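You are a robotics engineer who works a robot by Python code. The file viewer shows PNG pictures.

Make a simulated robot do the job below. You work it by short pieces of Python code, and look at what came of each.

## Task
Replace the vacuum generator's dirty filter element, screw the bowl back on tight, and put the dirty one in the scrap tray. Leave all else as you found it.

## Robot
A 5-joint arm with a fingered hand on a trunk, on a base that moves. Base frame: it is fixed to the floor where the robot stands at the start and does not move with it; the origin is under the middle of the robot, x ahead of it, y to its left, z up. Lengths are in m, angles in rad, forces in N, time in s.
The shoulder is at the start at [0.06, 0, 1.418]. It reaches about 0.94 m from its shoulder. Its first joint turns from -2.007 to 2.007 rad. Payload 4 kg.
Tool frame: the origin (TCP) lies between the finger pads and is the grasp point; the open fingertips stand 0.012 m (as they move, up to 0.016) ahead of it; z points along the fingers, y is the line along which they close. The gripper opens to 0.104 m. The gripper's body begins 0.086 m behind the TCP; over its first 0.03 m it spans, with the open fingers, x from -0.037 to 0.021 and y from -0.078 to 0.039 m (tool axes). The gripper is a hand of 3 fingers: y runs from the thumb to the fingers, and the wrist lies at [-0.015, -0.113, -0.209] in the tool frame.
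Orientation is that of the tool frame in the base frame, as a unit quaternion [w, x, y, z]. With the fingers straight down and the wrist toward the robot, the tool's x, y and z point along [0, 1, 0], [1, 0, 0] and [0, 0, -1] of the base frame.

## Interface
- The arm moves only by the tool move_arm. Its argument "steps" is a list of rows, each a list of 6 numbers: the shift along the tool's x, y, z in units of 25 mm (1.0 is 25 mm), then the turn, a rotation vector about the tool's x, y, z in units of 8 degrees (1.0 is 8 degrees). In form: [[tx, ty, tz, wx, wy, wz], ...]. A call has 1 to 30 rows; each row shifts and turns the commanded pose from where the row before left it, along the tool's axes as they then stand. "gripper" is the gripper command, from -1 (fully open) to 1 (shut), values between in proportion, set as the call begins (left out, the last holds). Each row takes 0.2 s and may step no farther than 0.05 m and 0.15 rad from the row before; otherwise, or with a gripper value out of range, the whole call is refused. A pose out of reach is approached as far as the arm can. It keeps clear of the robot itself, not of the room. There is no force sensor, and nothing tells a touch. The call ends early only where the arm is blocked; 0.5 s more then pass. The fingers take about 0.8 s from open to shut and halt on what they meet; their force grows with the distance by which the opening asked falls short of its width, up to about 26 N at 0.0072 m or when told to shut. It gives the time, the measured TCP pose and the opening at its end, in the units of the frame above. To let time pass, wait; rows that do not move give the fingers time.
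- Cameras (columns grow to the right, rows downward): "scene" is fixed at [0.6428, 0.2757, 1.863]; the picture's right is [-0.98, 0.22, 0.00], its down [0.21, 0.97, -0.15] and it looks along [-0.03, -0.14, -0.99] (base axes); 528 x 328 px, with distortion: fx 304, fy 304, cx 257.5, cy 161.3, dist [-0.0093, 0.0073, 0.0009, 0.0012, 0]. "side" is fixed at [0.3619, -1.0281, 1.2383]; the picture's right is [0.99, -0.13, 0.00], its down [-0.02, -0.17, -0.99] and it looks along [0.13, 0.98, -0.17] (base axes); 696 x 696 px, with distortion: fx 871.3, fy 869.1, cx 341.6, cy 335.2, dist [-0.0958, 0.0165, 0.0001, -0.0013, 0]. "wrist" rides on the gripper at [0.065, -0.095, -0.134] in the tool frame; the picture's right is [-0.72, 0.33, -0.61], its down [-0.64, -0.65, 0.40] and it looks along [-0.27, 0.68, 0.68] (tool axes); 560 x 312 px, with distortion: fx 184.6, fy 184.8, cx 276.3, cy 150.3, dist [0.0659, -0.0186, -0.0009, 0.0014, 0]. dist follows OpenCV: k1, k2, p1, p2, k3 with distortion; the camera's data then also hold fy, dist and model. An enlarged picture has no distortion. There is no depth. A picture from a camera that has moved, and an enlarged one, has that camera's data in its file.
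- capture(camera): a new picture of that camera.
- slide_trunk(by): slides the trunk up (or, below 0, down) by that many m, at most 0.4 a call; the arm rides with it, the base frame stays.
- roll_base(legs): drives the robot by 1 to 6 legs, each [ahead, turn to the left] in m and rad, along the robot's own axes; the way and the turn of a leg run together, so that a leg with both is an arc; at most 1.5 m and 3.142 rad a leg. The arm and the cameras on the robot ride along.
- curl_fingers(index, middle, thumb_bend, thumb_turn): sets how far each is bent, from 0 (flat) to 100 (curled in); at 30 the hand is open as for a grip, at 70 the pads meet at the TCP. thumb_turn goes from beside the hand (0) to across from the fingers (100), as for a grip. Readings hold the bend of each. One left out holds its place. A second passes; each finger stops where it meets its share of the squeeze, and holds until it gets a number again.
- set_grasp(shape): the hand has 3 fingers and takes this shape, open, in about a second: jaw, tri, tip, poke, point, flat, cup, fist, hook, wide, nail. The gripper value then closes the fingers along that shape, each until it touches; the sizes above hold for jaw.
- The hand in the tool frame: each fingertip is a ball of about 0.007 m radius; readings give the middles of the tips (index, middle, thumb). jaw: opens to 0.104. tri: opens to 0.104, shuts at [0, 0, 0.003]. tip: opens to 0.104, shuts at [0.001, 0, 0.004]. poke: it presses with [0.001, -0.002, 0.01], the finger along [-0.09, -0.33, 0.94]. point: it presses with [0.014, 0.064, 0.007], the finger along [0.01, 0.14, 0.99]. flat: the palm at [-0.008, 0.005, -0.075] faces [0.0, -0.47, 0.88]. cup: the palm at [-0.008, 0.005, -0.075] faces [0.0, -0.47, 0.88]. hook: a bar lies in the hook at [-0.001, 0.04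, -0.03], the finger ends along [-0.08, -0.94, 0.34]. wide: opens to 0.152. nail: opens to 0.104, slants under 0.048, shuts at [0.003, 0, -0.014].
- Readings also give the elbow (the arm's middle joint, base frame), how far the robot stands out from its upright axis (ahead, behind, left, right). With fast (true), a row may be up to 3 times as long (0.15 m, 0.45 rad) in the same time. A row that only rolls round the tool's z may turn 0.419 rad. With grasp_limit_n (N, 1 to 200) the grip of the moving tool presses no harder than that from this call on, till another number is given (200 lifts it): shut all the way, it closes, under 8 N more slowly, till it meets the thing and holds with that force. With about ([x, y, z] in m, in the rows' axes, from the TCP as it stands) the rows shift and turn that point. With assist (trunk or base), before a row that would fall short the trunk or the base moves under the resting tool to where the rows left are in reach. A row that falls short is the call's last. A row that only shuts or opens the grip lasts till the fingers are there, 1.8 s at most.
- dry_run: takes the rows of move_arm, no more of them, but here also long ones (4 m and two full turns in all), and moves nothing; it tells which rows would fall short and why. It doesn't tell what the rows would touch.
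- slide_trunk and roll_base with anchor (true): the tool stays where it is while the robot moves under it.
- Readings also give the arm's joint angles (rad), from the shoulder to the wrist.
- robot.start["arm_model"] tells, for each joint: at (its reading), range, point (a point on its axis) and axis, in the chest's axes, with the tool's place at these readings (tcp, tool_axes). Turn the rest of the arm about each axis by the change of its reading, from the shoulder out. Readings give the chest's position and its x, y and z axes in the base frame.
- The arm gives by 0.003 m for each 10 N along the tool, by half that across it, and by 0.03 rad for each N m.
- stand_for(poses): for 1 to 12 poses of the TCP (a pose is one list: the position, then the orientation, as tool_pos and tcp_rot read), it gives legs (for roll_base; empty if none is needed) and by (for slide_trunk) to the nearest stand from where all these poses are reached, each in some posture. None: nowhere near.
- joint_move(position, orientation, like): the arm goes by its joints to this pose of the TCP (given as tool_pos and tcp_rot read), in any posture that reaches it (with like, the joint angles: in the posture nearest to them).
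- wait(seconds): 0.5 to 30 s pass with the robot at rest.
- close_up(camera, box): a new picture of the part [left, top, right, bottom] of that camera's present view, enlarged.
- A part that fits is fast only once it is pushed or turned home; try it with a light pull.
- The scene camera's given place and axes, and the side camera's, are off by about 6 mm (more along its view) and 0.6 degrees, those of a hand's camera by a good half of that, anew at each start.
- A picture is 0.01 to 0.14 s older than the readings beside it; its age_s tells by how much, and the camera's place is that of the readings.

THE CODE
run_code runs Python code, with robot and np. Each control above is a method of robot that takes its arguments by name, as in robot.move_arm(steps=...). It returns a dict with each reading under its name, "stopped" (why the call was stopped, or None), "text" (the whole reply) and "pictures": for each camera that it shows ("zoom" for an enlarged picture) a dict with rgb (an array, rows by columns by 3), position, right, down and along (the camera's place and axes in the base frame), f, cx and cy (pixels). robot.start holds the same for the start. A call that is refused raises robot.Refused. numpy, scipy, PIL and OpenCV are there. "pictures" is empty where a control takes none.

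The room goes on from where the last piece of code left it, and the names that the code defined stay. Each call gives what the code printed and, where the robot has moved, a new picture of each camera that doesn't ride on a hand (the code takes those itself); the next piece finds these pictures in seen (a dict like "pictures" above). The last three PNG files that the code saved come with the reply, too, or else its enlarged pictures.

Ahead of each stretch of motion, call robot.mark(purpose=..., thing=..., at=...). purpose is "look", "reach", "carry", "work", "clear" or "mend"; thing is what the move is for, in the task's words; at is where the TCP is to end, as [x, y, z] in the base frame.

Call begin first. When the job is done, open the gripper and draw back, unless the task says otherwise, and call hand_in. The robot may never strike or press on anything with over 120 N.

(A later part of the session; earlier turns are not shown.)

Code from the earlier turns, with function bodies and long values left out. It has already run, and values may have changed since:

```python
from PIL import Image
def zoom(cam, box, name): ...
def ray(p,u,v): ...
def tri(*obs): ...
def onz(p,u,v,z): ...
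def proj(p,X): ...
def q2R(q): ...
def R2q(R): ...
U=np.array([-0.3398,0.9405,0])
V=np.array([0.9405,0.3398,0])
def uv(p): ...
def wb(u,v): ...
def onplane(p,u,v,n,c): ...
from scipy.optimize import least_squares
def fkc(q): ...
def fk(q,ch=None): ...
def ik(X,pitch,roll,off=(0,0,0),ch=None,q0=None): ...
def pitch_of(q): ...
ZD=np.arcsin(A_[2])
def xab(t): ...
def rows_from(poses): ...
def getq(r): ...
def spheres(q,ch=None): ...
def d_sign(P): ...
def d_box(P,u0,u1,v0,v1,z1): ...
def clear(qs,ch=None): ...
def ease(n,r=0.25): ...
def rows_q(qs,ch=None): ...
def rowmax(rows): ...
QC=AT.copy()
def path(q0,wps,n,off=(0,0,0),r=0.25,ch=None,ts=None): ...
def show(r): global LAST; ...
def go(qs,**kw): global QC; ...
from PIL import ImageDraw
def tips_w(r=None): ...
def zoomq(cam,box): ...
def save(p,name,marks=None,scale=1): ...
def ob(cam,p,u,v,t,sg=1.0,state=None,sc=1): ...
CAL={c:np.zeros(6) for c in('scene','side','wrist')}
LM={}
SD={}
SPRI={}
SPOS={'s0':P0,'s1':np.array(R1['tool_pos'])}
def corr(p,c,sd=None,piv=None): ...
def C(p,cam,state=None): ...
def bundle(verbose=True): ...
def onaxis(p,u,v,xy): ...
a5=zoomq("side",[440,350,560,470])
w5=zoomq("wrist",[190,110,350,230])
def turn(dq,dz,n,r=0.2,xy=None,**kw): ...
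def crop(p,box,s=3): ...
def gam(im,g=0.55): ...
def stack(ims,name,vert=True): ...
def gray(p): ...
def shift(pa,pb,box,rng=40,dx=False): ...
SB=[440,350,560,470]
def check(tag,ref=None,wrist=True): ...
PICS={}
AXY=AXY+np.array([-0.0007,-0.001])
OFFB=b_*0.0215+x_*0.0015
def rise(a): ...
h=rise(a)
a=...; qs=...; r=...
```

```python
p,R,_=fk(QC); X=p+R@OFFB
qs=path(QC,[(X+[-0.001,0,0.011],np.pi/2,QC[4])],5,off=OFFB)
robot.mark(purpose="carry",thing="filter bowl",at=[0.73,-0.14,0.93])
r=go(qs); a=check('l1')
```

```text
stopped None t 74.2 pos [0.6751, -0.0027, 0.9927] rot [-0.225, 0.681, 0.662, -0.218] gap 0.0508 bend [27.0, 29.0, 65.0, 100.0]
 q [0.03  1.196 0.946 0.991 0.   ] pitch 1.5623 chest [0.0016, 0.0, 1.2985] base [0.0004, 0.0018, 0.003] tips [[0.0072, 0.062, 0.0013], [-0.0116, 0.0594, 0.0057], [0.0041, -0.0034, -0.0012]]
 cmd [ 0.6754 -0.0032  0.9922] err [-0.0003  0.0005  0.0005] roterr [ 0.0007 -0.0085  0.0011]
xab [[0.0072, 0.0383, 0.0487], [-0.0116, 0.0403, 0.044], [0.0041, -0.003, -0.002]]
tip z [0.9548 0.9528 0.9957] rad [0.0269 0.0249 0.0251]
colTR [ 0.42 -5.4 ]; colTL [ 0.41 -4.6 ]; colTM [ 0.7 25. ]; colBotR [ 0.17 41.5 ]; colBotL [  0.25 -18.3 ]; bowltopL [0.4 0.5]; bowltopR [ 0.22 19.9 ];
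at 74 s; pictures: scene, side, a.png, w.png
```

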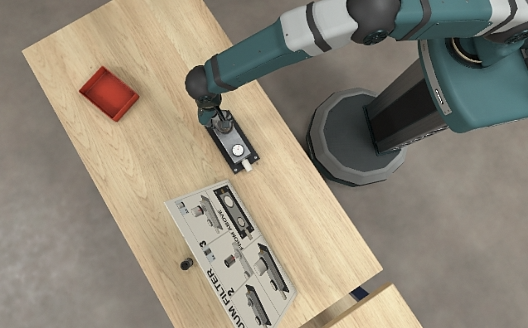

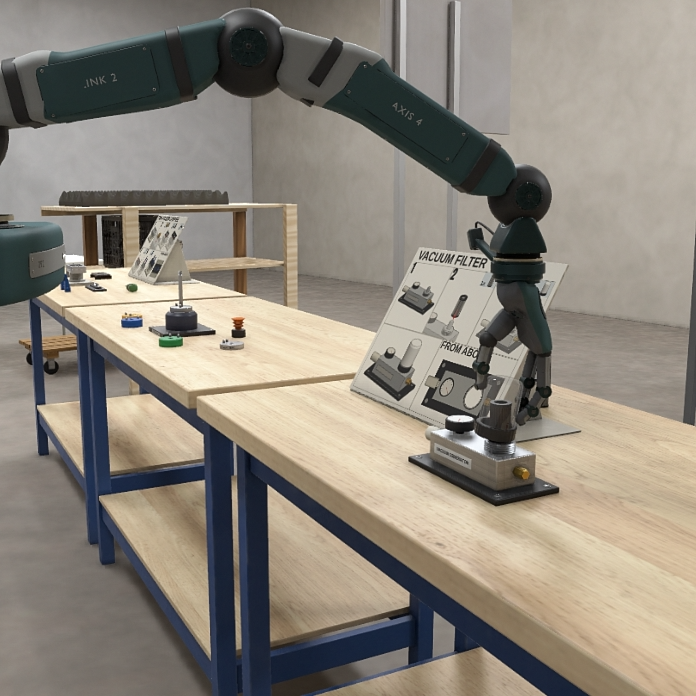

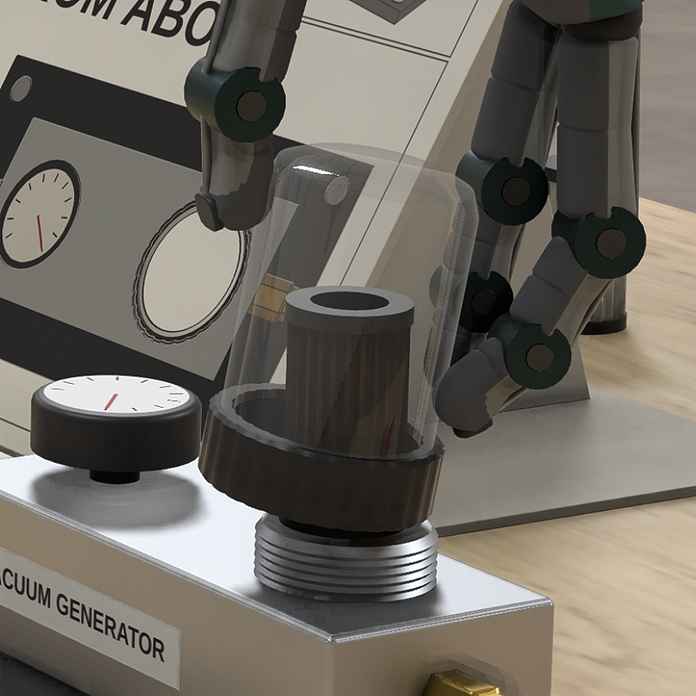

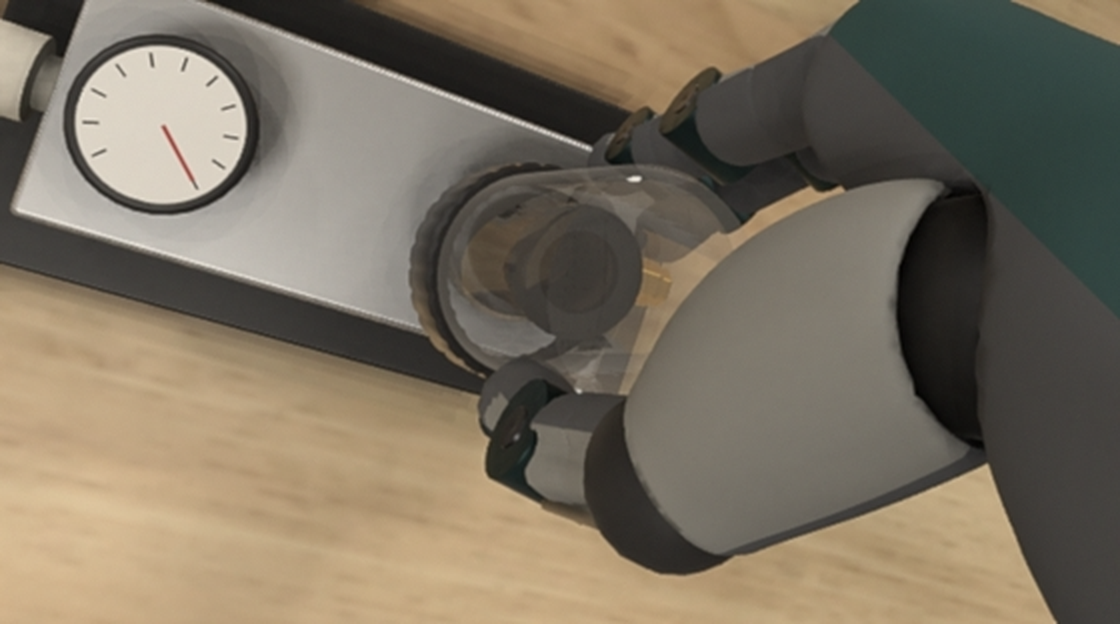

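```python
def addstate(name,r,sp=0.001,sr=0.003):
    SPOS[name]=np.array(r['tool_pos']); SPRI[name]=np.array([sp]*3+[sr]*3)
SPRI['s0']=SPRI['s1']=np.array([.0009]*3+[.0025]*3)
SPOS['w5']=np.array([0.7209,0.0051,0.974]); SPRI['w5']=SPRI['s0']
for n,c in dict(b1=(455,34),b2=(275,255),top=(617,309),bc1=(505,87),bc2=(349,283)).items(): ob('wrist',w5,*c,n,0.8 if 'bc' not in n else 2,'w5',2)
for tag,d in dict(o1=dict(b1=(343,101),b2=(317,384),top=(618,318)),u4=dict(gauge=(150,134),top=(601,287)),u5=dict(b1=(326,382),top=(610,290)),
                  u7=dict(b2=(481,24),b4=(77,552),gauge=(302,592),top=(586,296)),u9=dict(b1=(278,287),top=(606,297)),u6=dict(b1=(343,86),b2=(302,366),top=(606,304)),u8=dict(gauge=(148,136),top=(593,284))).items():
    addstate(tag,PICS[tag+'r'])
    for n,c in d.items(): ob('wrist',PICS[tag+'w'],*c,n,0.8,tag,2)
for n,c in dict(b3=(367,173),b4=(475,126),b1=(504,397),gauge=(462,190)).items(): ob('wrist',PICS['u2f'],*c,n,0.6,'u2',2)
addstate('u2',PICS['u2r'])
bundle()
```

```text
scene [-0.0022 -0.0045 -0.0049  0.0018 -0.0054  0.0023]
side [-0.0007  0.0024  0.0015  0.004   0.0023 -0.0039]
wrist [ 0.0037 -0.0021 -0.0007 -0.0014  0.0033 -0.0029]
b1 [ 0.6814 -0.0593  0.8688] [0.0004 0.0004 0.0009]
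b2 [ 0.7548 -0.0328  0.869 ] [0.0005 0.0005 0.0009]
b3 [0.6206 0.1084 0.8687] [0.0006 0.0006 0.0009]
b4 [0.6944 0.1349 0.8688] [0.0006 0.0006 0.0009]
bc1 [ 0.6846 -0.0417  0.9068] [0.0005 0.0005 0.0009]
bc2 [ 0.7414 -0.0213  0.907 ] [0.0005 0.0005 0.0009]
gauge [0.6712 0.0826 0.9281] [0.0005 0.0005 0.0012]
new [0.9031 0.3938 0.9094] [0.0013 0.0016 0.0019]
sb [0.9068 0.2217 0.8626] [0.0012 0.002  0.0018]
sf [0.587  0.5579 0.8614] [0.0021 0.003  0.003 ]
st [0.8675 0.2105 1.1258] [0.0016 0.0019 0.0019]
top [0.7013 0.0002 0.9702] [0.0004 0.0004 0.0008]
o1 [ 0.0005  0.0004  0.0005 -0.0004 -0.0009  0.0002]
s0 [ 0.0007  0.0001 -0.      0.0002  0.     -0.0002]
s1 [ 0.0017  0.0005  0.0001 -0.0002  0.0002 -0.0006]
u2 [-0.0005 -0.0006 -0.0002 -0.0013  0.0006  0.0003]
u4 [-0.0015 -0.0004  0.0002  0.      0.0005  0.001 ]
u5 [-0.0002 -0.0007 -0.0001 -0.0006 -0.0005  0.0004]
u6 [ 0.001  -0.0007 -0.0006  0.0005  0.0018 -0.0008]
u7 [-0.0008  0.001   0.0002  0.0007 -0.0001 -0.001 ]
u8 [-0.0026 -0.0002  0.0003  0.0003  0.0004  0.0004]
u9 [ 0.     -0.0009 -0.0004  0.0003 -0.0005  0.0002]
w5 [0.0004 0.0015 0.0001 0.0007 0.     0.0002]
rms 0.6 [(6, 'wrist', 'tip', array([ 1.7, -2.6])), (7, 'wrist', 'tip', array([ 0.4, -2.5])), (8, 'wrist', 'tip', array([ 0.7, -2.5])), (29, 'scene', 'bc1', array([-2.4,  0. ]))]
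at 74 s; pictures: none, as the robot has not moved
```

```python
AXY=LM['top'][:2].copy()
def frame(ax):
    ax=np.array(ax,float); ax/=np.linalg.norm(ax); e1=np.cross([0,1,0],ax); e1/=np.linalg.norm(e1); return e1,np.cross(ax,e1),ax
TH=np.linspace(0,2*np.pi,240)
def circ(c,ax,r,h):
    e1,e2,e3=frame(ax); return c+e3*h+r*(np.outer(np.cos(TH),e1)+np.outer(np.sin(TH),e2))
def d_circ(p,px,c,ax,r,h):
    o,d=ray(p,*px); Q=circ(c,ax,r,h)-o; Q=Q-np.outer(Q@d,d)
    A,B=Q[:-1],Q[1:]; t=np.clip(-(A*(B-A)).sum(1)/((B-A)**2).sum(1).clip(1e-16),0,1); return np.linalg.norm(A+t[:,None]*(B-A),axis=1).min()
def d_sil(p,px,c,ax,r):
    o,d=ray(p,*px); n=np.cross(d,ax); n/=np.linalg.norm(n); return abs((c-o)@n)-r
def fitcyl(items,c0,ax0=(0,0,1),tp=0.2):
    "items: (pic,[px],r,h or None,scale)"
    def f(x):
        ax=np.array([x[3],x[4],1.]); ax/=np.linalg.norm(ax); out=[]
        for p,pxs,r,h,sc in items:
            for px in pxs:
                px=(np.array(px)+0.5)/sc-0.5
                out.append((d_sil(p,px,x[:3],ax,r) if h is None else d_circ(p,px,x[:3],ax,r,h))/0.0003)
        return np.r_[out,(x[:3]-c0)/0.01,(x[3:]-np.array(ax0[:2]))/tp]
    s=least_squares(f,np.r_[c0,ax0[0],ax0[1]],x_scale=[.001]*3+[.02]*2,diff_step=None)
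    ax=np.array([s.x[3],s.x[4],1.]); print('fit c',s.x[:3],'tilt deg',np.degrees(np.arctan(s.x[3:])),'res',s.fun[:-5].round(1)); return s.x[:3],ax/np.linalg.norm(ax)
BOWL=[(0.026,0),(0.026,0.0145),(0.0235,0.0675),(0.019,0.075)]
ELEM=[(0.014,0),(0.014,0.05),(0.0085,0.05)]
def over(p,name,objs,sc=1):
    im=Image.fromarray(p['rgb']); im=im.resize((im.width*sc,im.height*sc),Image.LANCZOS); d=ImageDraw.Draw(im)
    for c,ax,model in objs:
        for r,h in model:
            for x,y in (proj(p,circ(np.array(c),ax,r,h))[::3]+0.5)*sc-0.5: d.point([x,y],fill=(255,0,0)); d.point([x+1,y],fill=(255,255,0))
    im.save(name)
def wstate(tag,p,d,sc=2,r=None):
    "register a hand picture by landmarks; returns corrected picture"
    r=r or LAST; piv=np.array(r['tool_pos'])
    def f(x):
        pp=corr(p,CAL['wrist'],x,piv); out=[]
        for n,c in d.items(): out+=list((proj(pp,LM[n])-((np.array(c)+0.5)/sc-0.5))/0.8)
        return np.r_[out,x/np.array([.0012]*3+[.003]*3)]
    s=least_squares(f,np.zeros(6),x_scale=0.001); SD[tag]=s.x; SPOS[tag]=piv; print(tag,'state offset',s.x,'res',s.fun[:-6].round(1)); return corr(p,CAL['wrist'],s.x,piv)
ca=C(PICS['l1'],'side'); cw=wstate('l1',PICS['l1w'],dict(gauge=(164,127)))
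cb,axb=fitcyl([(ca,[(225,385),(248,262),(268,175),(437,430),(457,320),(474,225)],0.0235,None,1),(ca,[(202,445),(440,480)],0.026,None,1),(ca,[(340,531),(280,519),(230,497),(400,530)],0.026,0,1),
  (cw,[(410,270),(420,220),(460,175),(425,335)],0.026,0,2)],np.r_[AXY-[0.005,0],0.925],(0.15,0,1))
over(ca,'o1.png',[(cb,axb,BOWL)]); over(cw,'o2.png',[(cb,axb,BOWL)],2)
for n,c in dict(bossTL=(256,528),bossTR=(437,536),bossBL=(255,578),bossBR=(436,583)).items(): print(n,onaxis(ca,*c,AXY))
```

```text
l1 state offset [-0.0021  0.0002  0.0001  0.0001  0.0008  0.0011] res [-0.3  0.4]
fit c [0.6943 0.0012 0.9284] tilt deg [ 6.5238 -6.5602] res [-0.3 -0.5 -3.2 -0.4 -1.6 -2.8 -0.1  0.3  0.4  0.5  0.6  0.1  2.   0.
  1.   1.4]
bossTL [-0.0197  0.9175]
bossTR [0.0198 0.918 ]
bossBL [-0.0195  0.9059]
bossBR [0.0199 0.9072]
at 74 s; pictures: o1.png, o2.png
```

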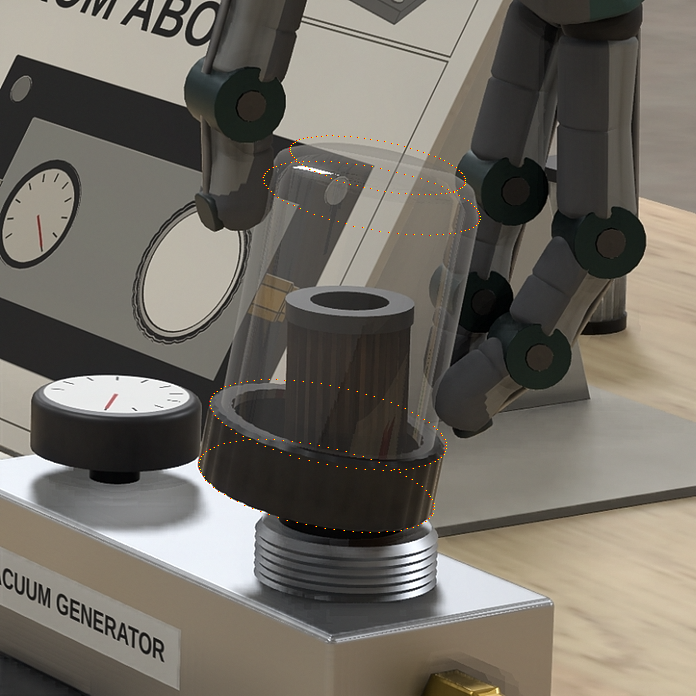

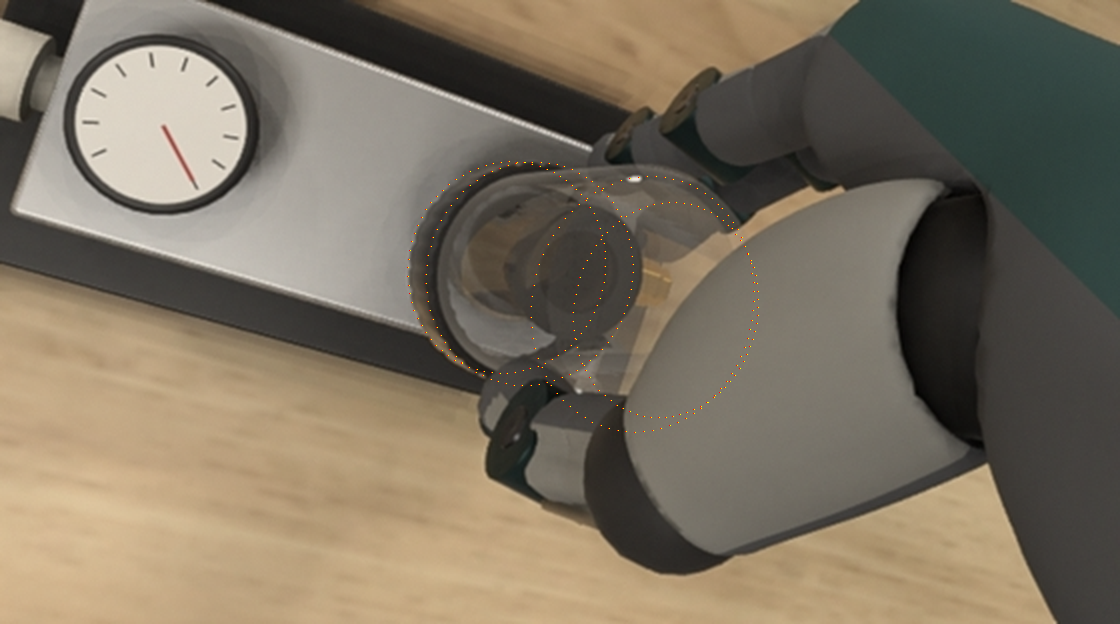

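```python
BOWL=[(0.026,0),(0.026,0.0145),(0.023,0.0675),(0.0185,0.0745)]
cb,axb=fitcyl([(ca,[(225,385),(248,262),(268,175),(437,430),(457,320),(474,225)],0.023,None,1),(ca,[(202,445),(440,480)],0.026,None,1),(ca,[(340,531),(280,519),(230,497),(400,530)],0.026,0,1),
  (cw,[(410,270),(420,220),(460,175),(425,335)],0.026,0,2),(cw,[(560,169),(620,165)],0.023,None,2),(cw,[(690,178),(720,203),(738,232)],0.023,0.0675,2)],np.r_[AXY-[0.005,0],0.925],(0.15,0,1))
over(ca,'o1.png',[(cb,axb,BOWL)]); over(cw,'o2.png',[(cb,axb,BOWL)],2)
```

```text
fit c [0.6942 0.0009 0.9276] tilt deg [ 7.6639 -3.8867] res [ 1.8  2.  -0.5  0.8 -0.5 -1.8  0.2 -0.1  1.4  1.7  0.3  0.5  2.5  0.5
  1.1  1.3  1.1  0.2  0.5  1.4  2.1]
at 74 s; pictures: o1.png, o2.png
```

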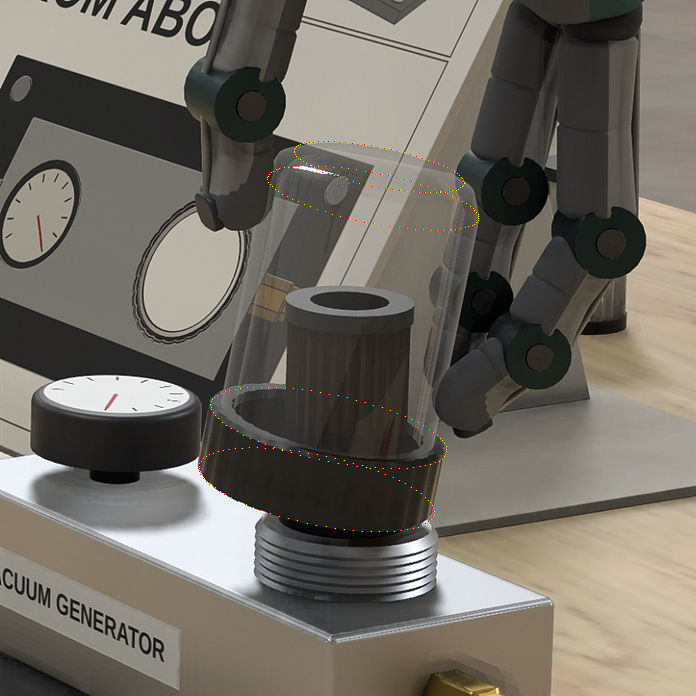

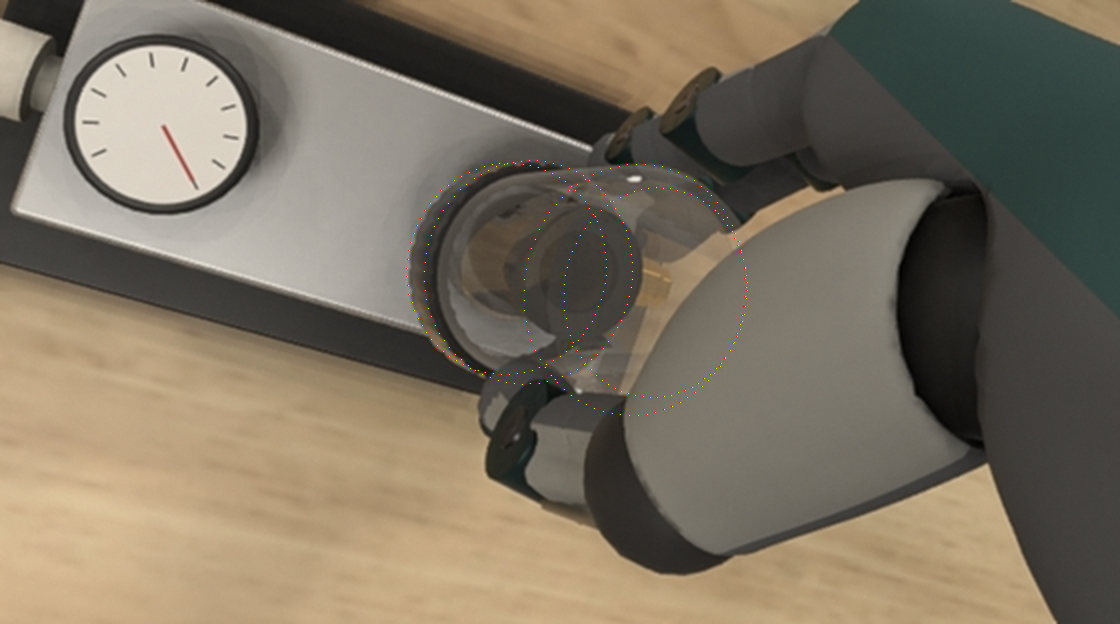

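```python
p,R,_=fk(QC); offc=R.T@(cb-p)
pn=np.pi/2-np.radians(8.5)
qs=path(QC,[(np.r_[AXY+[0.0005,0],0.9245],pn,-0.12),(np.r_[AXY+[0.0005,0],0.9175],pn,-0.12)],8,off=offc,ts=[0,0.6,1])
print(rowmax(rows_q(qs)))
robot.mark(purpose="mend",thing="filter bowl (set back on the boss to grip it squarely)",at=[float(x) for x in fk(qs[-1])[0]])
r=go(qs); a=check('l2')
```

```text
(np.float64(0.0027), np.float64(0.0651))
stopped None t 76.0 pos [0.6737, -0.0044, 0.982] rot [-0.159, 0.657, 0.714, -0.186] gap 0.0489 bend [28.0, 29.0, 79.0, 100.0]
 q [ 0.026  1.096  1.176  0.717 -0.113] pitch 1.4183 chest [-0.0011, 0.0005, 1.299] base [0.0004, 0.0018, 0.003] tips [[0.0072, 0.062, 0.0013], [-0.0116, 0.0594, 0.0057], [0.005, -0.0016, -0.001]]
 cmd [ 0.6743 -0.0059  0.9787] err [-0.0006  0.0015  0.0033] roterr [ 0.0008 -0.0046 -0.0041]
xab [[0.0072, 0.0383, 0.0487], [-0.0116, 0.0403, 0.044], [0.005, -0.0018, -0.0007]]
tip z [0.9513 0.949  0.9836] rad [0.0265 0.026  0.029 ]
colTR [0.25 2.2 ]; colTL [ 0.39 19.9 ]; colTM [ 0.53 42.9 ]; colBotR [ 0.26 20.6 ]; colBotL [  0.36 -31.4 ]; bowltopL [0.38 0.2 ]; bowltopR [ 0.31 37.6 ];
at 76 s; pictures: scene, side, a.png, w.png
```

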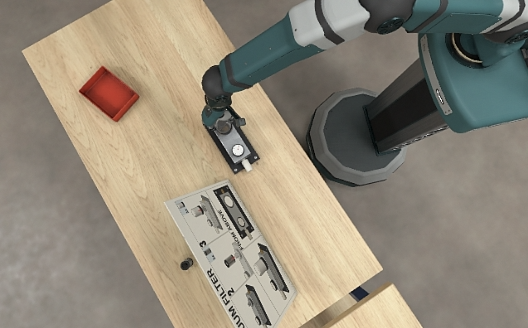

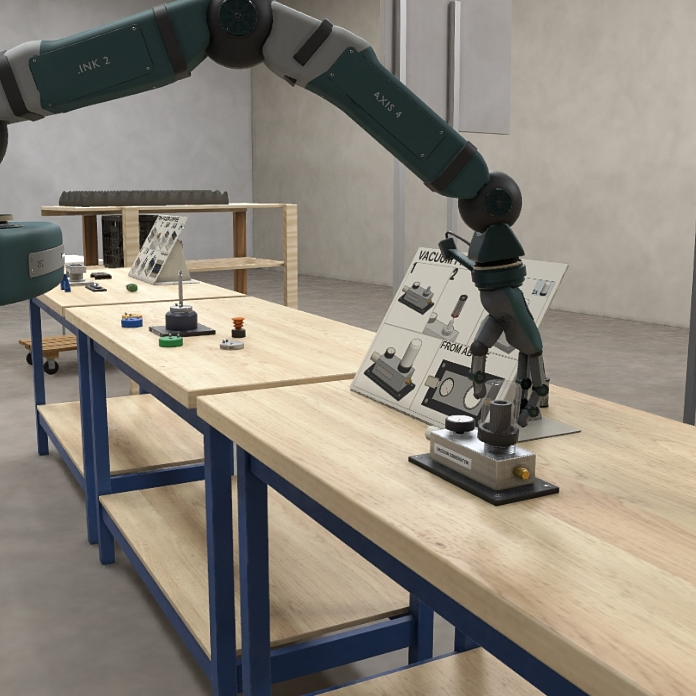

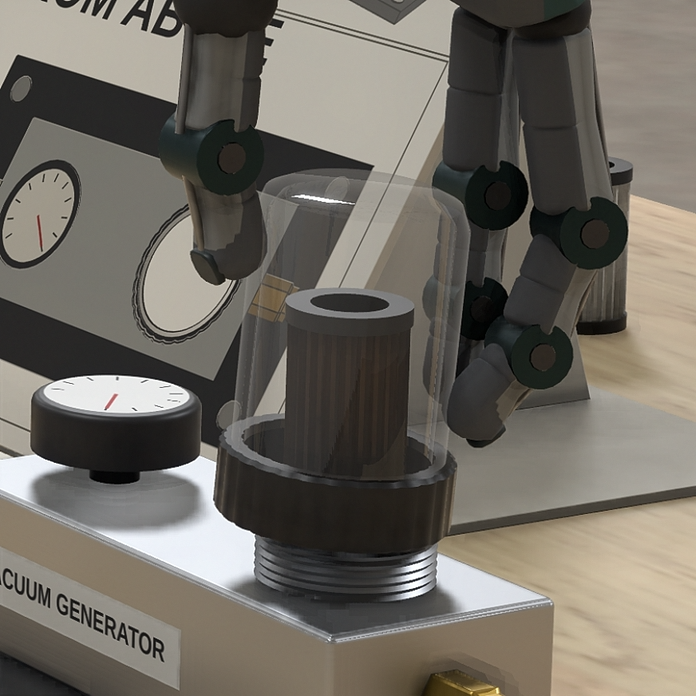

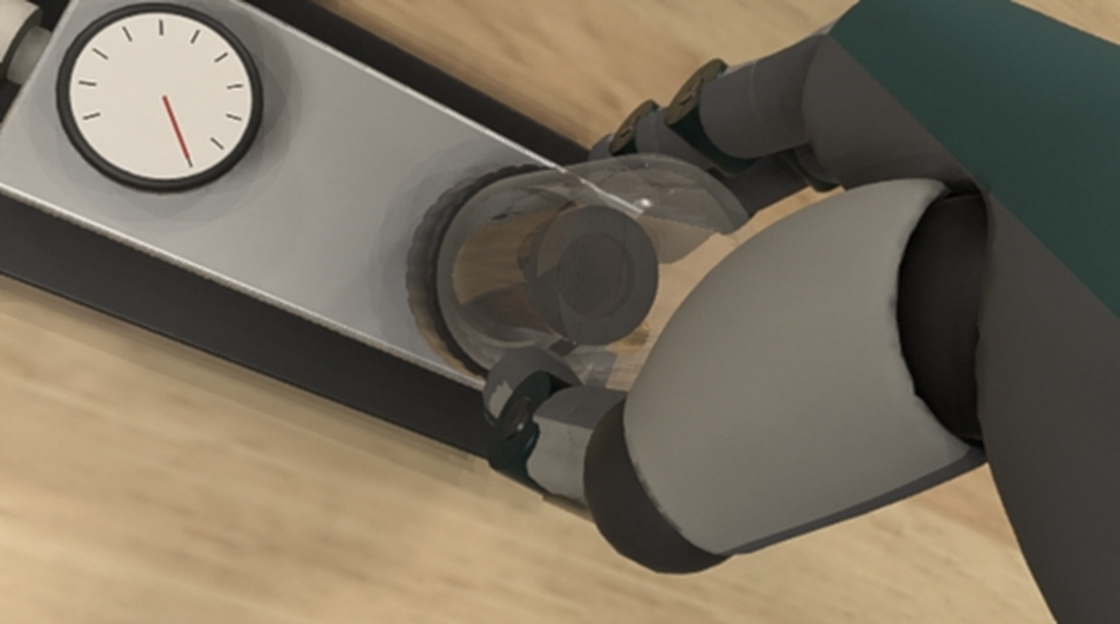

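```python
r=robot.curl_fingers(index=20,middle=20,thumb_bend=45); show(r)
a=check('l3')
```

```text
stopped None t 77.3 pos [0.6727, -0.0061, 0.9786] rot [-0.161, 0.657, 0.712, -0.187] gap 0.0979 bend [20.0, 20.0, 53.0, 99.0]
 q [ 0.028  1.101  1.173  0.721 -0.115] pitch 1.4243 chest [-0.0012, -0.0004, 1.2986] base [0.0004, 0.0018, 0.003] tips [[0.0086, 0.0721, -0.004], [-0.0112, 0.076, 0.0002], [-0.0019, -0.0404, 0.0034]]
xab [[0.0086, 0.0402, 0.06], [-0.0112, 0.0459, 0.0606], [-0.0019, -0.0216, -0.0343]]
tip z [0.9475 0.9423 0.995 ] rad [0.0364 0.0408 0.0664]
colTR [  0.67 -33.1 ]; colTL [  0.32 -33.6 ]; colTM [  0.73 -27.  ]; colBotR [  0.68 -25.4 ]; colBotL [  0.5 -26.6]; bowltopL [  0.71 -25.8 ]; bowltopR [  0.73 -27.  ];
at 77 s; pictures: scene, side, a.png, w.png
```

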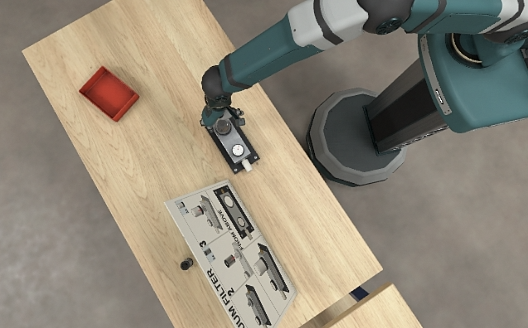

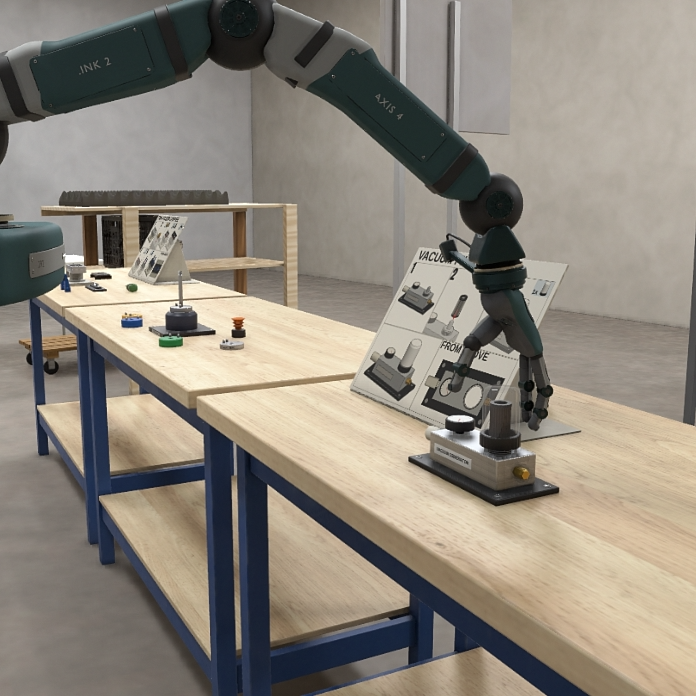

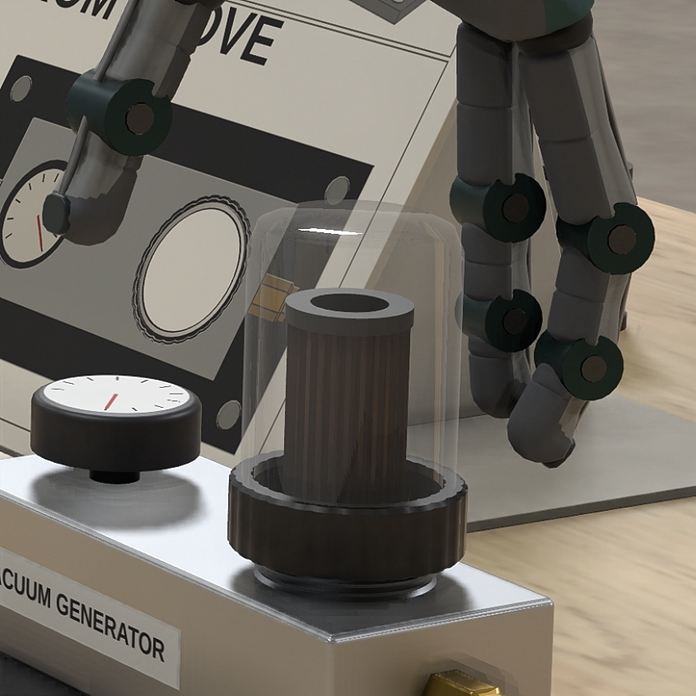

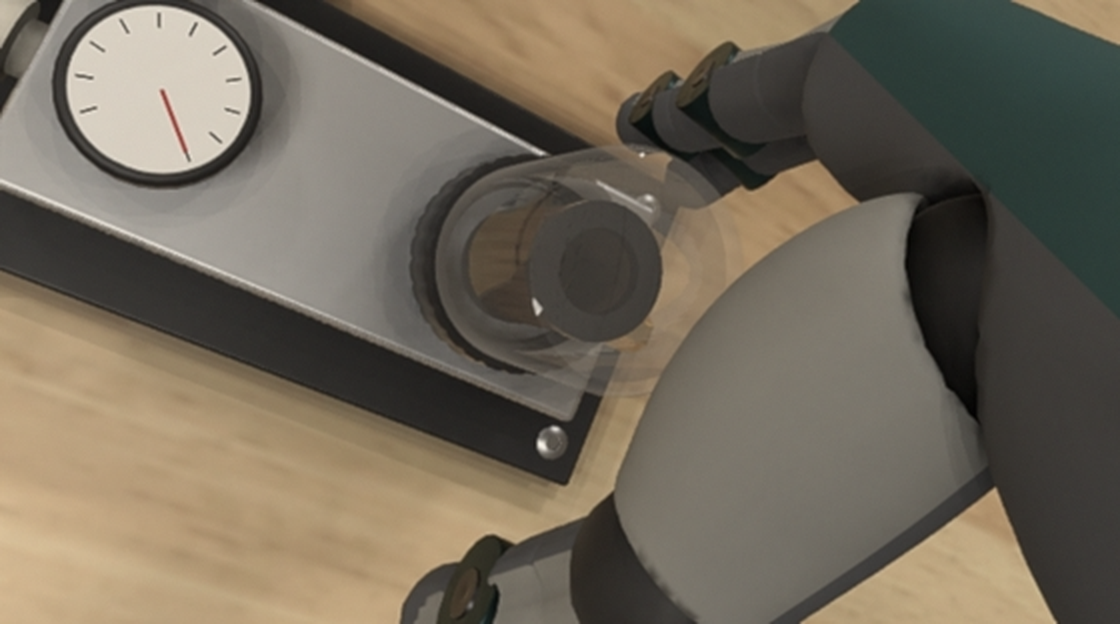

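```python
def gv(gap): return float(np.clip(1-2*gap/0.104,-1,1))
OFFZ=np.array([-0.0015,0,0])
robot.mark(purpose="reach",thing="filter bowl",at=[0.701,0.0,0.98])
qs=path(QC,[(np.r_[AXY+[-0.006,0],0.982],1.2,-0.05),(np.r_[AXY,0.980],ZD,0.0)],9,off=OFFZ,ts=[0,0.45,1])
tt=np.array(LAST['fingertips'])
for q in qs: 
    p,R,_=fk(q); T=p+tt@R.T; print(np.linalg.norm(T[:,:2]-AXY,axis=1),T[:,2])
```

```text
[0.0381 0.0422 0.0647] [0.9476 0.9424 0.9951]
[0.041  0.0448 0.0626] [0.9492 0.9441 0.9948]
[0.0486 0.0517 0.0572] [0.9535 0.9484 0.9941]
[0.0582 0.0607 0.0504] [0.9596 0.9547 0.9925]
[0.0646 0.0671 0.0462] [0.9652 0.9605 0.9902]
[0.0681 0.071  0.0441] [0.9704 0.9658 0.9872]
[0.0708 0.074  0.0423] [0.9754 0.9709 0.984 ]
[0.0725 0.076  0.041 ] [0.9801 0.9758 0.9804]
[0.0728 0.0766 0.0405] [0.983  0.9787 0.9777]
[0.0728 0.0766 0.0404] [0.984  0.9798 0.9766]
at 77 s; pictures: none, as the robot has not moved
```

```python
r=go(qs[:4]); r=go(qs[3:],gripper=gv(0.066))
print(r['text'])
a=check('l4')
```

```text
stopped None t 78.3 pos [0.6882, 0.001, 0.9822] rot [-0.116, 0.678, 0.712, -0.138] gap 0.0981 bend [20.0, 20.0, 40.0, 100.0]
 q [ 0.019  1.051  1.274  0.531 -0.075] pitch 1.2853 chest [-0.0013, -0.0004, 1.2986] base [0.0004, 0.0018, 0.003] tips [[0.007, 0.0733, -0.004], [-0.0112, 0.076, 0.0002], [-0.0034, -0.0399, 0.0024]]
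 cmd [0.6899 0.0003 0.9814] err [-0.0017  0.0007  0.0008] roterr [-0.0016  0.0023  0.0026]
stopped None t 80.0 pos [0.6994, 0.0033, 0.9803] rot [-0.002, 0.715, 0.699, -0.001] gap 0.0667 bend [45.0, 44.0, 44.0, 99.0]
 q [ 0.021  0.955  1.599 -0.056  0.   ] pitch 0.9273 chest [-0.0011, -0.0003, 1.2986] base [0.0004, 0.0018, 0.003] tips [[0.0058, 0.0397, 0.0035], [-0.0104, 0.0408, 0.004], [-0.0003, -0.0407, 0.0039]]
 cmd [0.7013 0.0017 0.98  ] err [-0.0019  0.0016  0.0003] roterr [ 0.0014  0.0042 -0.0018]
time: 80.0
tool_pos: [0.6994, 0.0033, 0.9803]
tcp_rot: [-0.002, 0.715, 0.699, -0.001]
finger_gap: 0.0667
shape: jaw
bend: [45.0, 44.0, 44.0, 99.0]
fingertips: [[0.0058, 0.0397, 0.0035], [-0.0104, 0.0408, 0.004], [-0.0003, -0.0407, 0.0039]]
joint angles: [0.021, 0.955, 0.0, 1.599, 0.0, -0.056, 0.0]
elbow: [0.3581, -0.0073, 1.4635]
joints allow a turn about the tool's z of: [0.0, 0.0]
trunk travel left (down, up): [-0.811, 0.179]
robot x, y, heading: [0.0004, 0.0018, 0.003]
stands out: [0.77, 0.286, 0.326, 0.326]
chest position: [-0.0011, -0.0003, 1.2986]
chest axes: [[1.0, 0.0, -0.0001], [0.0, 1.0, -0.0001], [0.0001, 0.0001, 1.0]]
xab [[0.0058, 0.0267, 0.0296], [-0.0104, 0.0277, 0.0302], [-0.0003, -0.0214, -0.0349]]
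tip z [0.9766 0.9761 0.9766] rad [0.0387 0.0395 0.0428]
colTR [  0.72 -26.6 ]; colTL [0.38 0.7 ]; colTM [  0.74 -27.  ]; colBotR [  0.68 -25.4 ]; colBotL [  0.5 -26.6]; bowltopL [  0.71 -25.8 ]; bowltopR [  0.95 -26.9 ];
at 80 s; pictures: scene, side, a.png, w.png
```

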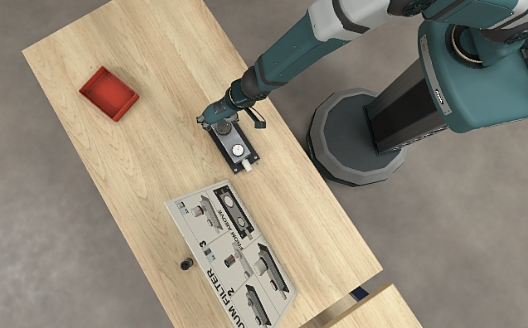

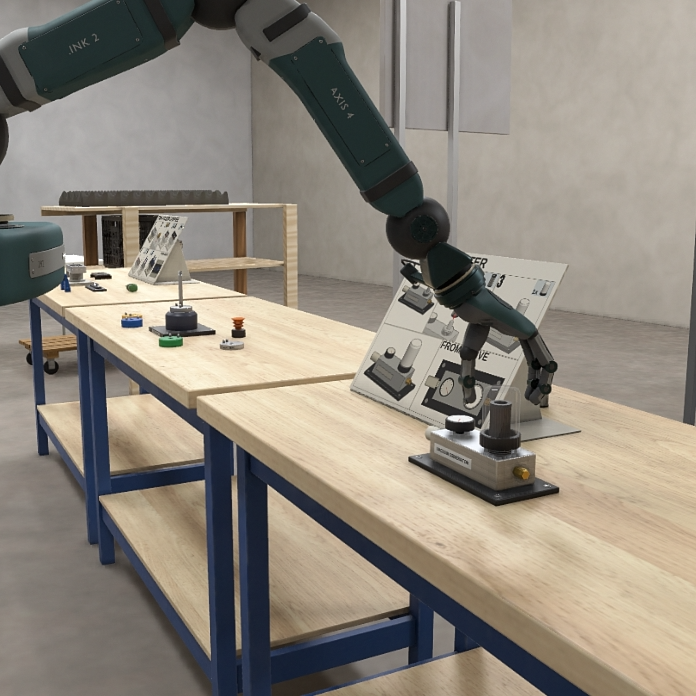

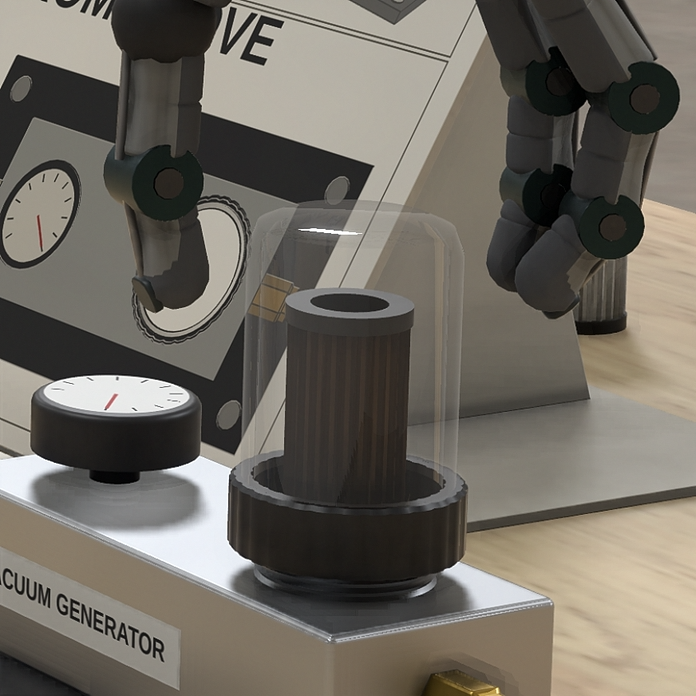

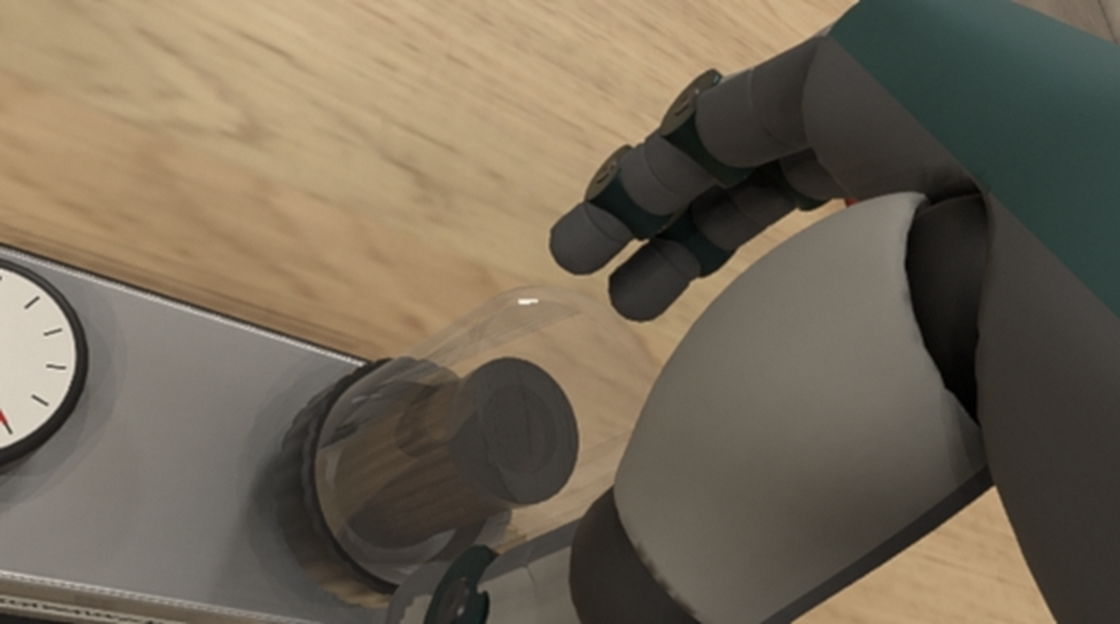

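```python
qs=path(QC,[(np.r_[AXY+[0.0005,0],0.977],ZD,0.0)],1,off=OFFZ); qs=qs+[qs[-1]]*3
r=go(qs,gripper=1.0,grasp_limit_n=10)
a=zoomq("side",SB); save(a,'a0.png')
robot.mark(purpose="carry",thing="filter bowl",at=[0.73,-0.14,0.93])
qs=path(QC,[(np.r_[AXY+[0.0005,0],0.987],ZD,0.0)],3,off=OFFZ)
r=go(qs); a=check('l5')
```

```text
stopped None t 81.3 pos [0.7008, 0.0019, 0.9773] rot [-0.001, 0.715, 0.699, 0.0] gap 0.0421 bend [54.0, 55.0, 53.0, 100.0]
 q [ 0.021  0.962  1.593 -0.059  0.   ] pitch 0.9253 chest [-0.001, -0.0004, 1.2986] base [0.0004, 0.0018, 0.003] tips [[0.0058, 0.0268, 0.0053], [-0.0111, 0.0272, 0.0048], [0.0002, -0.0315, 0.0032]]
 cmd [0.7018 0.0017 0.977 ] err [-0.001   0.0002  0.0003] roterr [ 0.0014  0.0014 -0.0018]
stopped None t 82.4 pos [0.6991, 0.0018, 0.9878] rot [-0.001, 0.715, 0.699, 0.0] gap 0.0393 bend [55.0, 56.0, 54.0, 100.0]
 q [ 0.021  0.937  1.607 -0.049  0.   ] pitch 0.9243 chest [-0.0012, -0.0004, 1.2986] base [0.0004, 0.0018, 0.003] tips [[0.0063, 0.0268, 0.0043], [-0.011, 0.0253, 0.0043], [-0.0011, -0.0297, 0.0025]]
 cmd [0.7018 0.0017 0.987 ] err [-0.0027  0.0001  0.0008] roterr [ 0.0014  0.0014 -0.0018]
xab [[0.0063, 0.0196, 0.0188], [-0.011, 0.0187, 0.0176], [-0.0011, -0.0159, -0.0252]]
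tip z [0.9835 0.9834 0.9853] rad [0.0258 0.0249 0.0319]
colTR [ 0.27 -5.7 ]; colTL [0.39 8.6 ]; colTM [ 0.73 25.  ]; colBotR [ 0.29 21.5 ]; colBotL [ 0.22 33.5 ]; bowltopL [0.41 0.2 ]; bowltopR [ 0.53 13.4 ];
at 82 s; pictures: scene, side, a0.png, a.png, w.png
```

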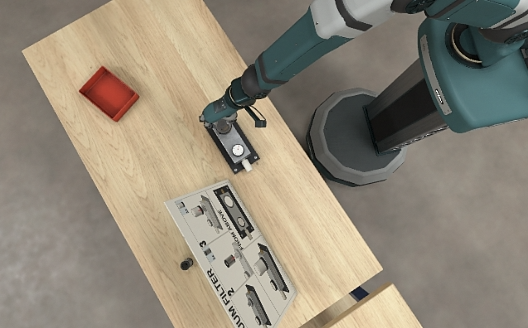

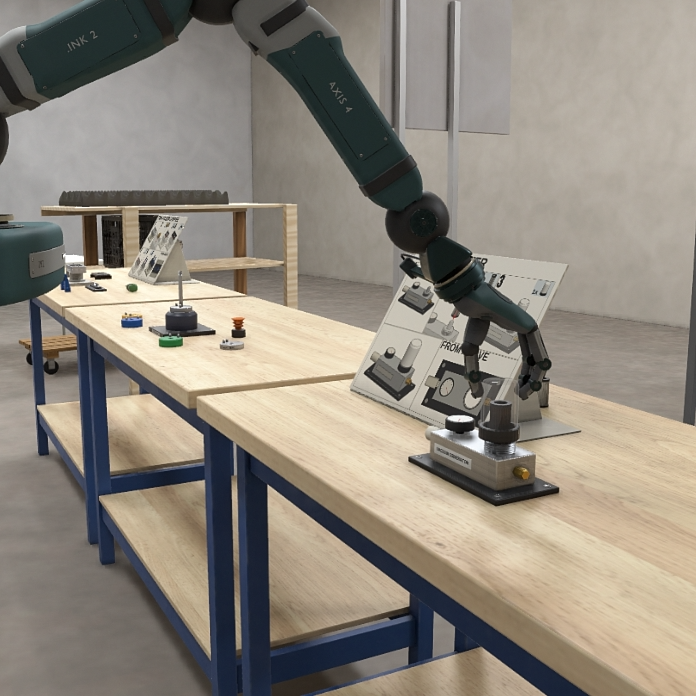

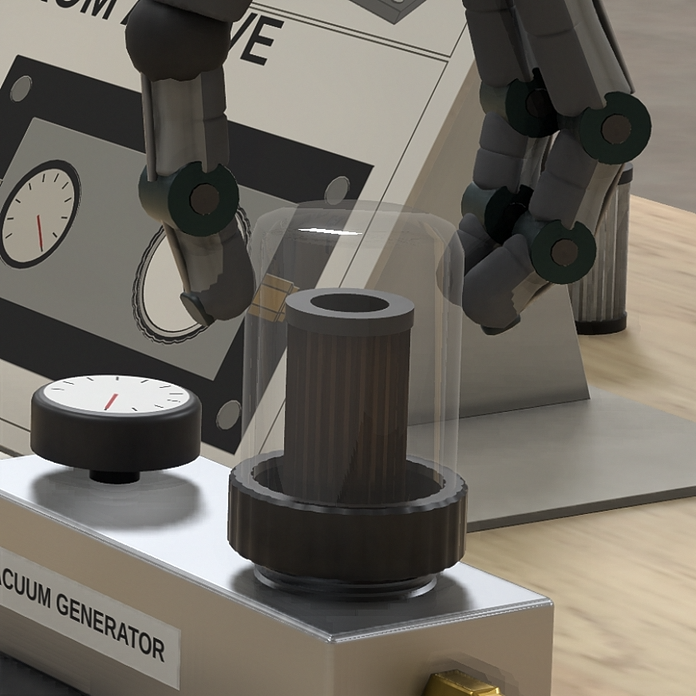

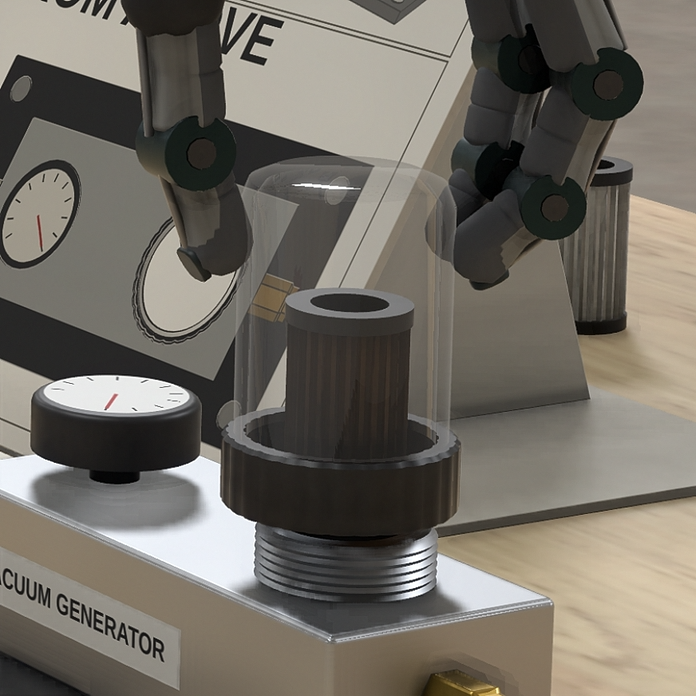

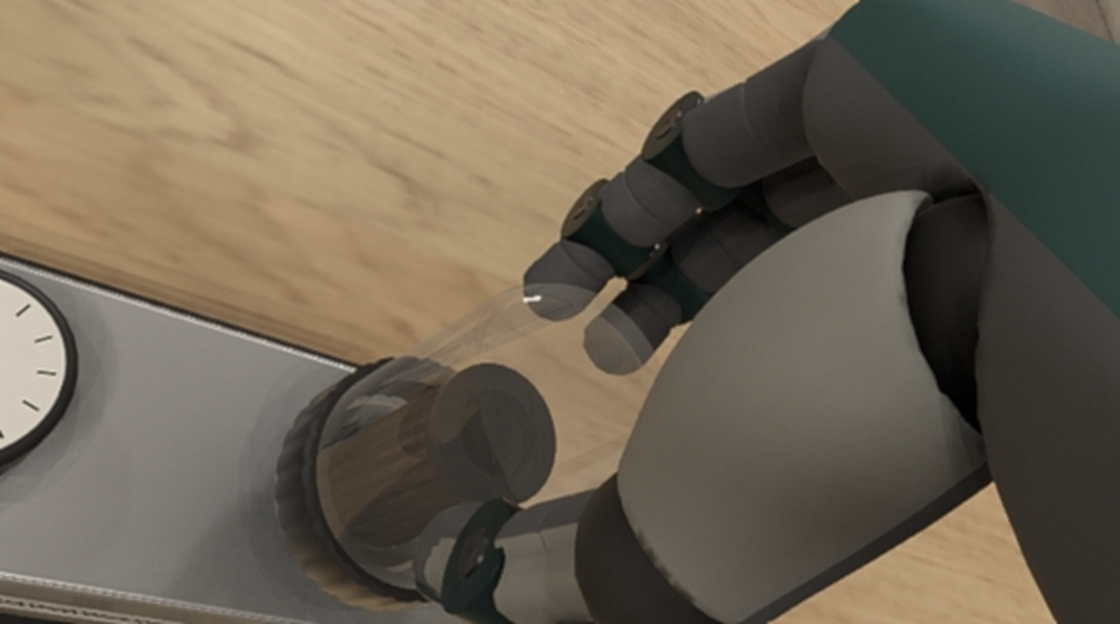

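```python
def XY(u,v): return (u*U+v*V)[:2]
print(uv(LM['b1']),uv(LM['b2']),uv(LM['b3']),uv(LM['top']),uv(LM['new']))
ZT=0.8594
BS=XY(-0.355,0.705); ES=XY(-0.445,0.655); print(BS,ES)
x0=AXY+[0.002,0]
qs=path(QC,[(np.r_[x0,1.015],ZD,0),(np.r_[x0,1.047],ZD,0),(np.r_[x0*0.8+BS*0.2,1.062],ZD,0),(np.r_[x0*0.25+BS*0.75,1.035],ZD,0),(np.r_[BS,0.975],ZD,0),(np.r_[BS,0.928],ZD,0)],26,off=OFFZ)
print(rowmax(rows_q(qs)),clear(qs))
for q in qs[::2]:
    p,R,_=fk(q); X=p+R@OFFZ; print(uv(X),round(X[2]-0.062,4), np.linalg.norm(X[:2]-AXY).round(4))
print(robot.dry_run(steps=rows_q(qs))['text'])
```

```text
[-0.2873  0.6207] [-0.2874  0.6988] [-0.109   0.6205] [-0.2381  0.6597] [0.0635 0.9832]
[ 0.7837 -0.0943] [ 0.7672 -0.196 ]
(np.float64(0.0165), np.float64(0.0166)) {'sign': np.float64(0.169), 'bench': np.float64(0.064), 'gen': np.float64(0.046), 'bowl': np.float64(0.017), 'tray': np.float64(0.09)}
[-0.2383  0.6601] 0.925 0.0005
[-0.2385  0.6606] 0.9319 0.001
[-0.2387  0.6614] 0.9448 0.0018
[-0.2388  0.6615] 0.9672 0.002
[-0.2425  0.6629] 0.9913 0.0054
[-0.2687  0.6727] 0.9995 0.0333
[-0.2952  0.6827] 0.9918 0.0616
[-0.3194  0.6917] 0.9783 0.0874
[-0.3364  0.6981] 0.9609 0.1056
[-0.3505  0.7033] 0.9348 0.1206
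[-0.355  0.705] 0.9075 0.1254
[-0.355  0.705] 0.8864 0.1254
[-0.355  0.705] 0.8732 0.1254
[-0.355  0.705] 0.866 0.1254
every row is in reach
fingertips at the last pose, as now bent (base frame): [[0.809, -0.091, 0.925], [0.806, -0.108, 0.925], [0.752, -0.088, 0.926]]
at 82 s; pictures: scene, side
```

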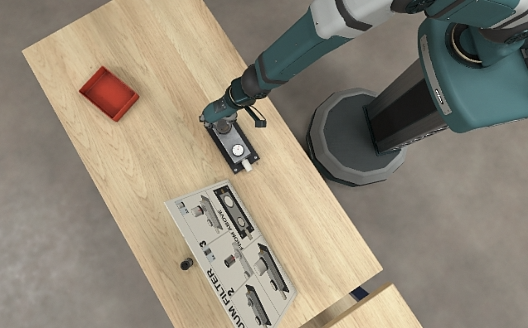

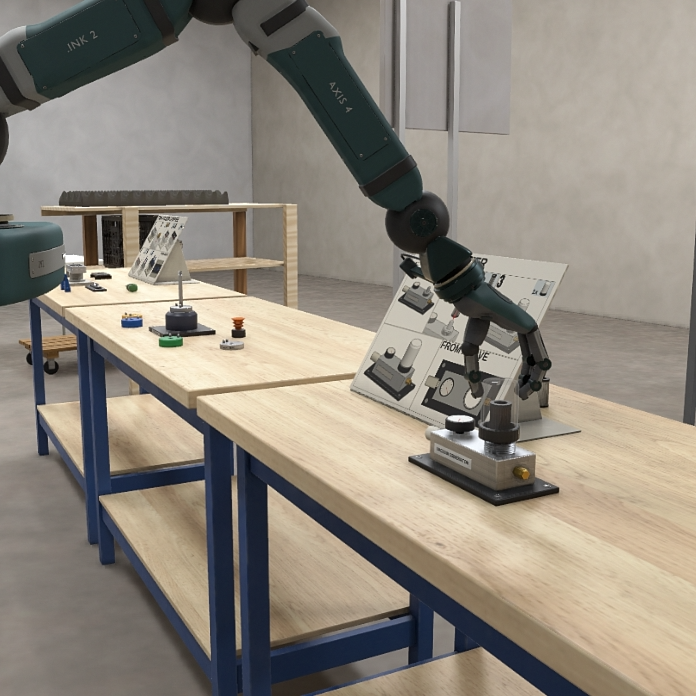

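```python
robot.mark(purpose="carry",thing="filter bowl",at=[0.784,-0.093,0.921])
r=go(qs)
a=zoomq("side",[520,395,660,535]); ca=C(a,'side'); over(ca,'a.png',[(np.r_[BS,0.866],(0,0,1),BOWL)]); PICS['b1']=a
```

```text
stopped None t 88.0 pos [0.7826, -0.0934, 0.9301] rot [0.0, 0.757, 0.653, -0.001] gap 0.0393 bend [55.0, 56.0, 54.0, 100.0]
 q [ 0.148  1.278  1.068  0.15  -0.002] pitch 0.9253 chest [-0.0011, -0.0005, 1.2986] base [0.0004, 0.0018, 0.003] tips [[0.0063, 0.0268, 0.0043], [-0.011, 0.0253, 0.0043], [-0.0011, -0.0297, 0.0025]]
 cmd [ 0.7839 -0.0928  0.928 ] err [-0.0013 -0.0006  0.0021] roterr [-0.0013  0.0015  0.0009]
at 88 s; pictures: scene, side, a.png
```

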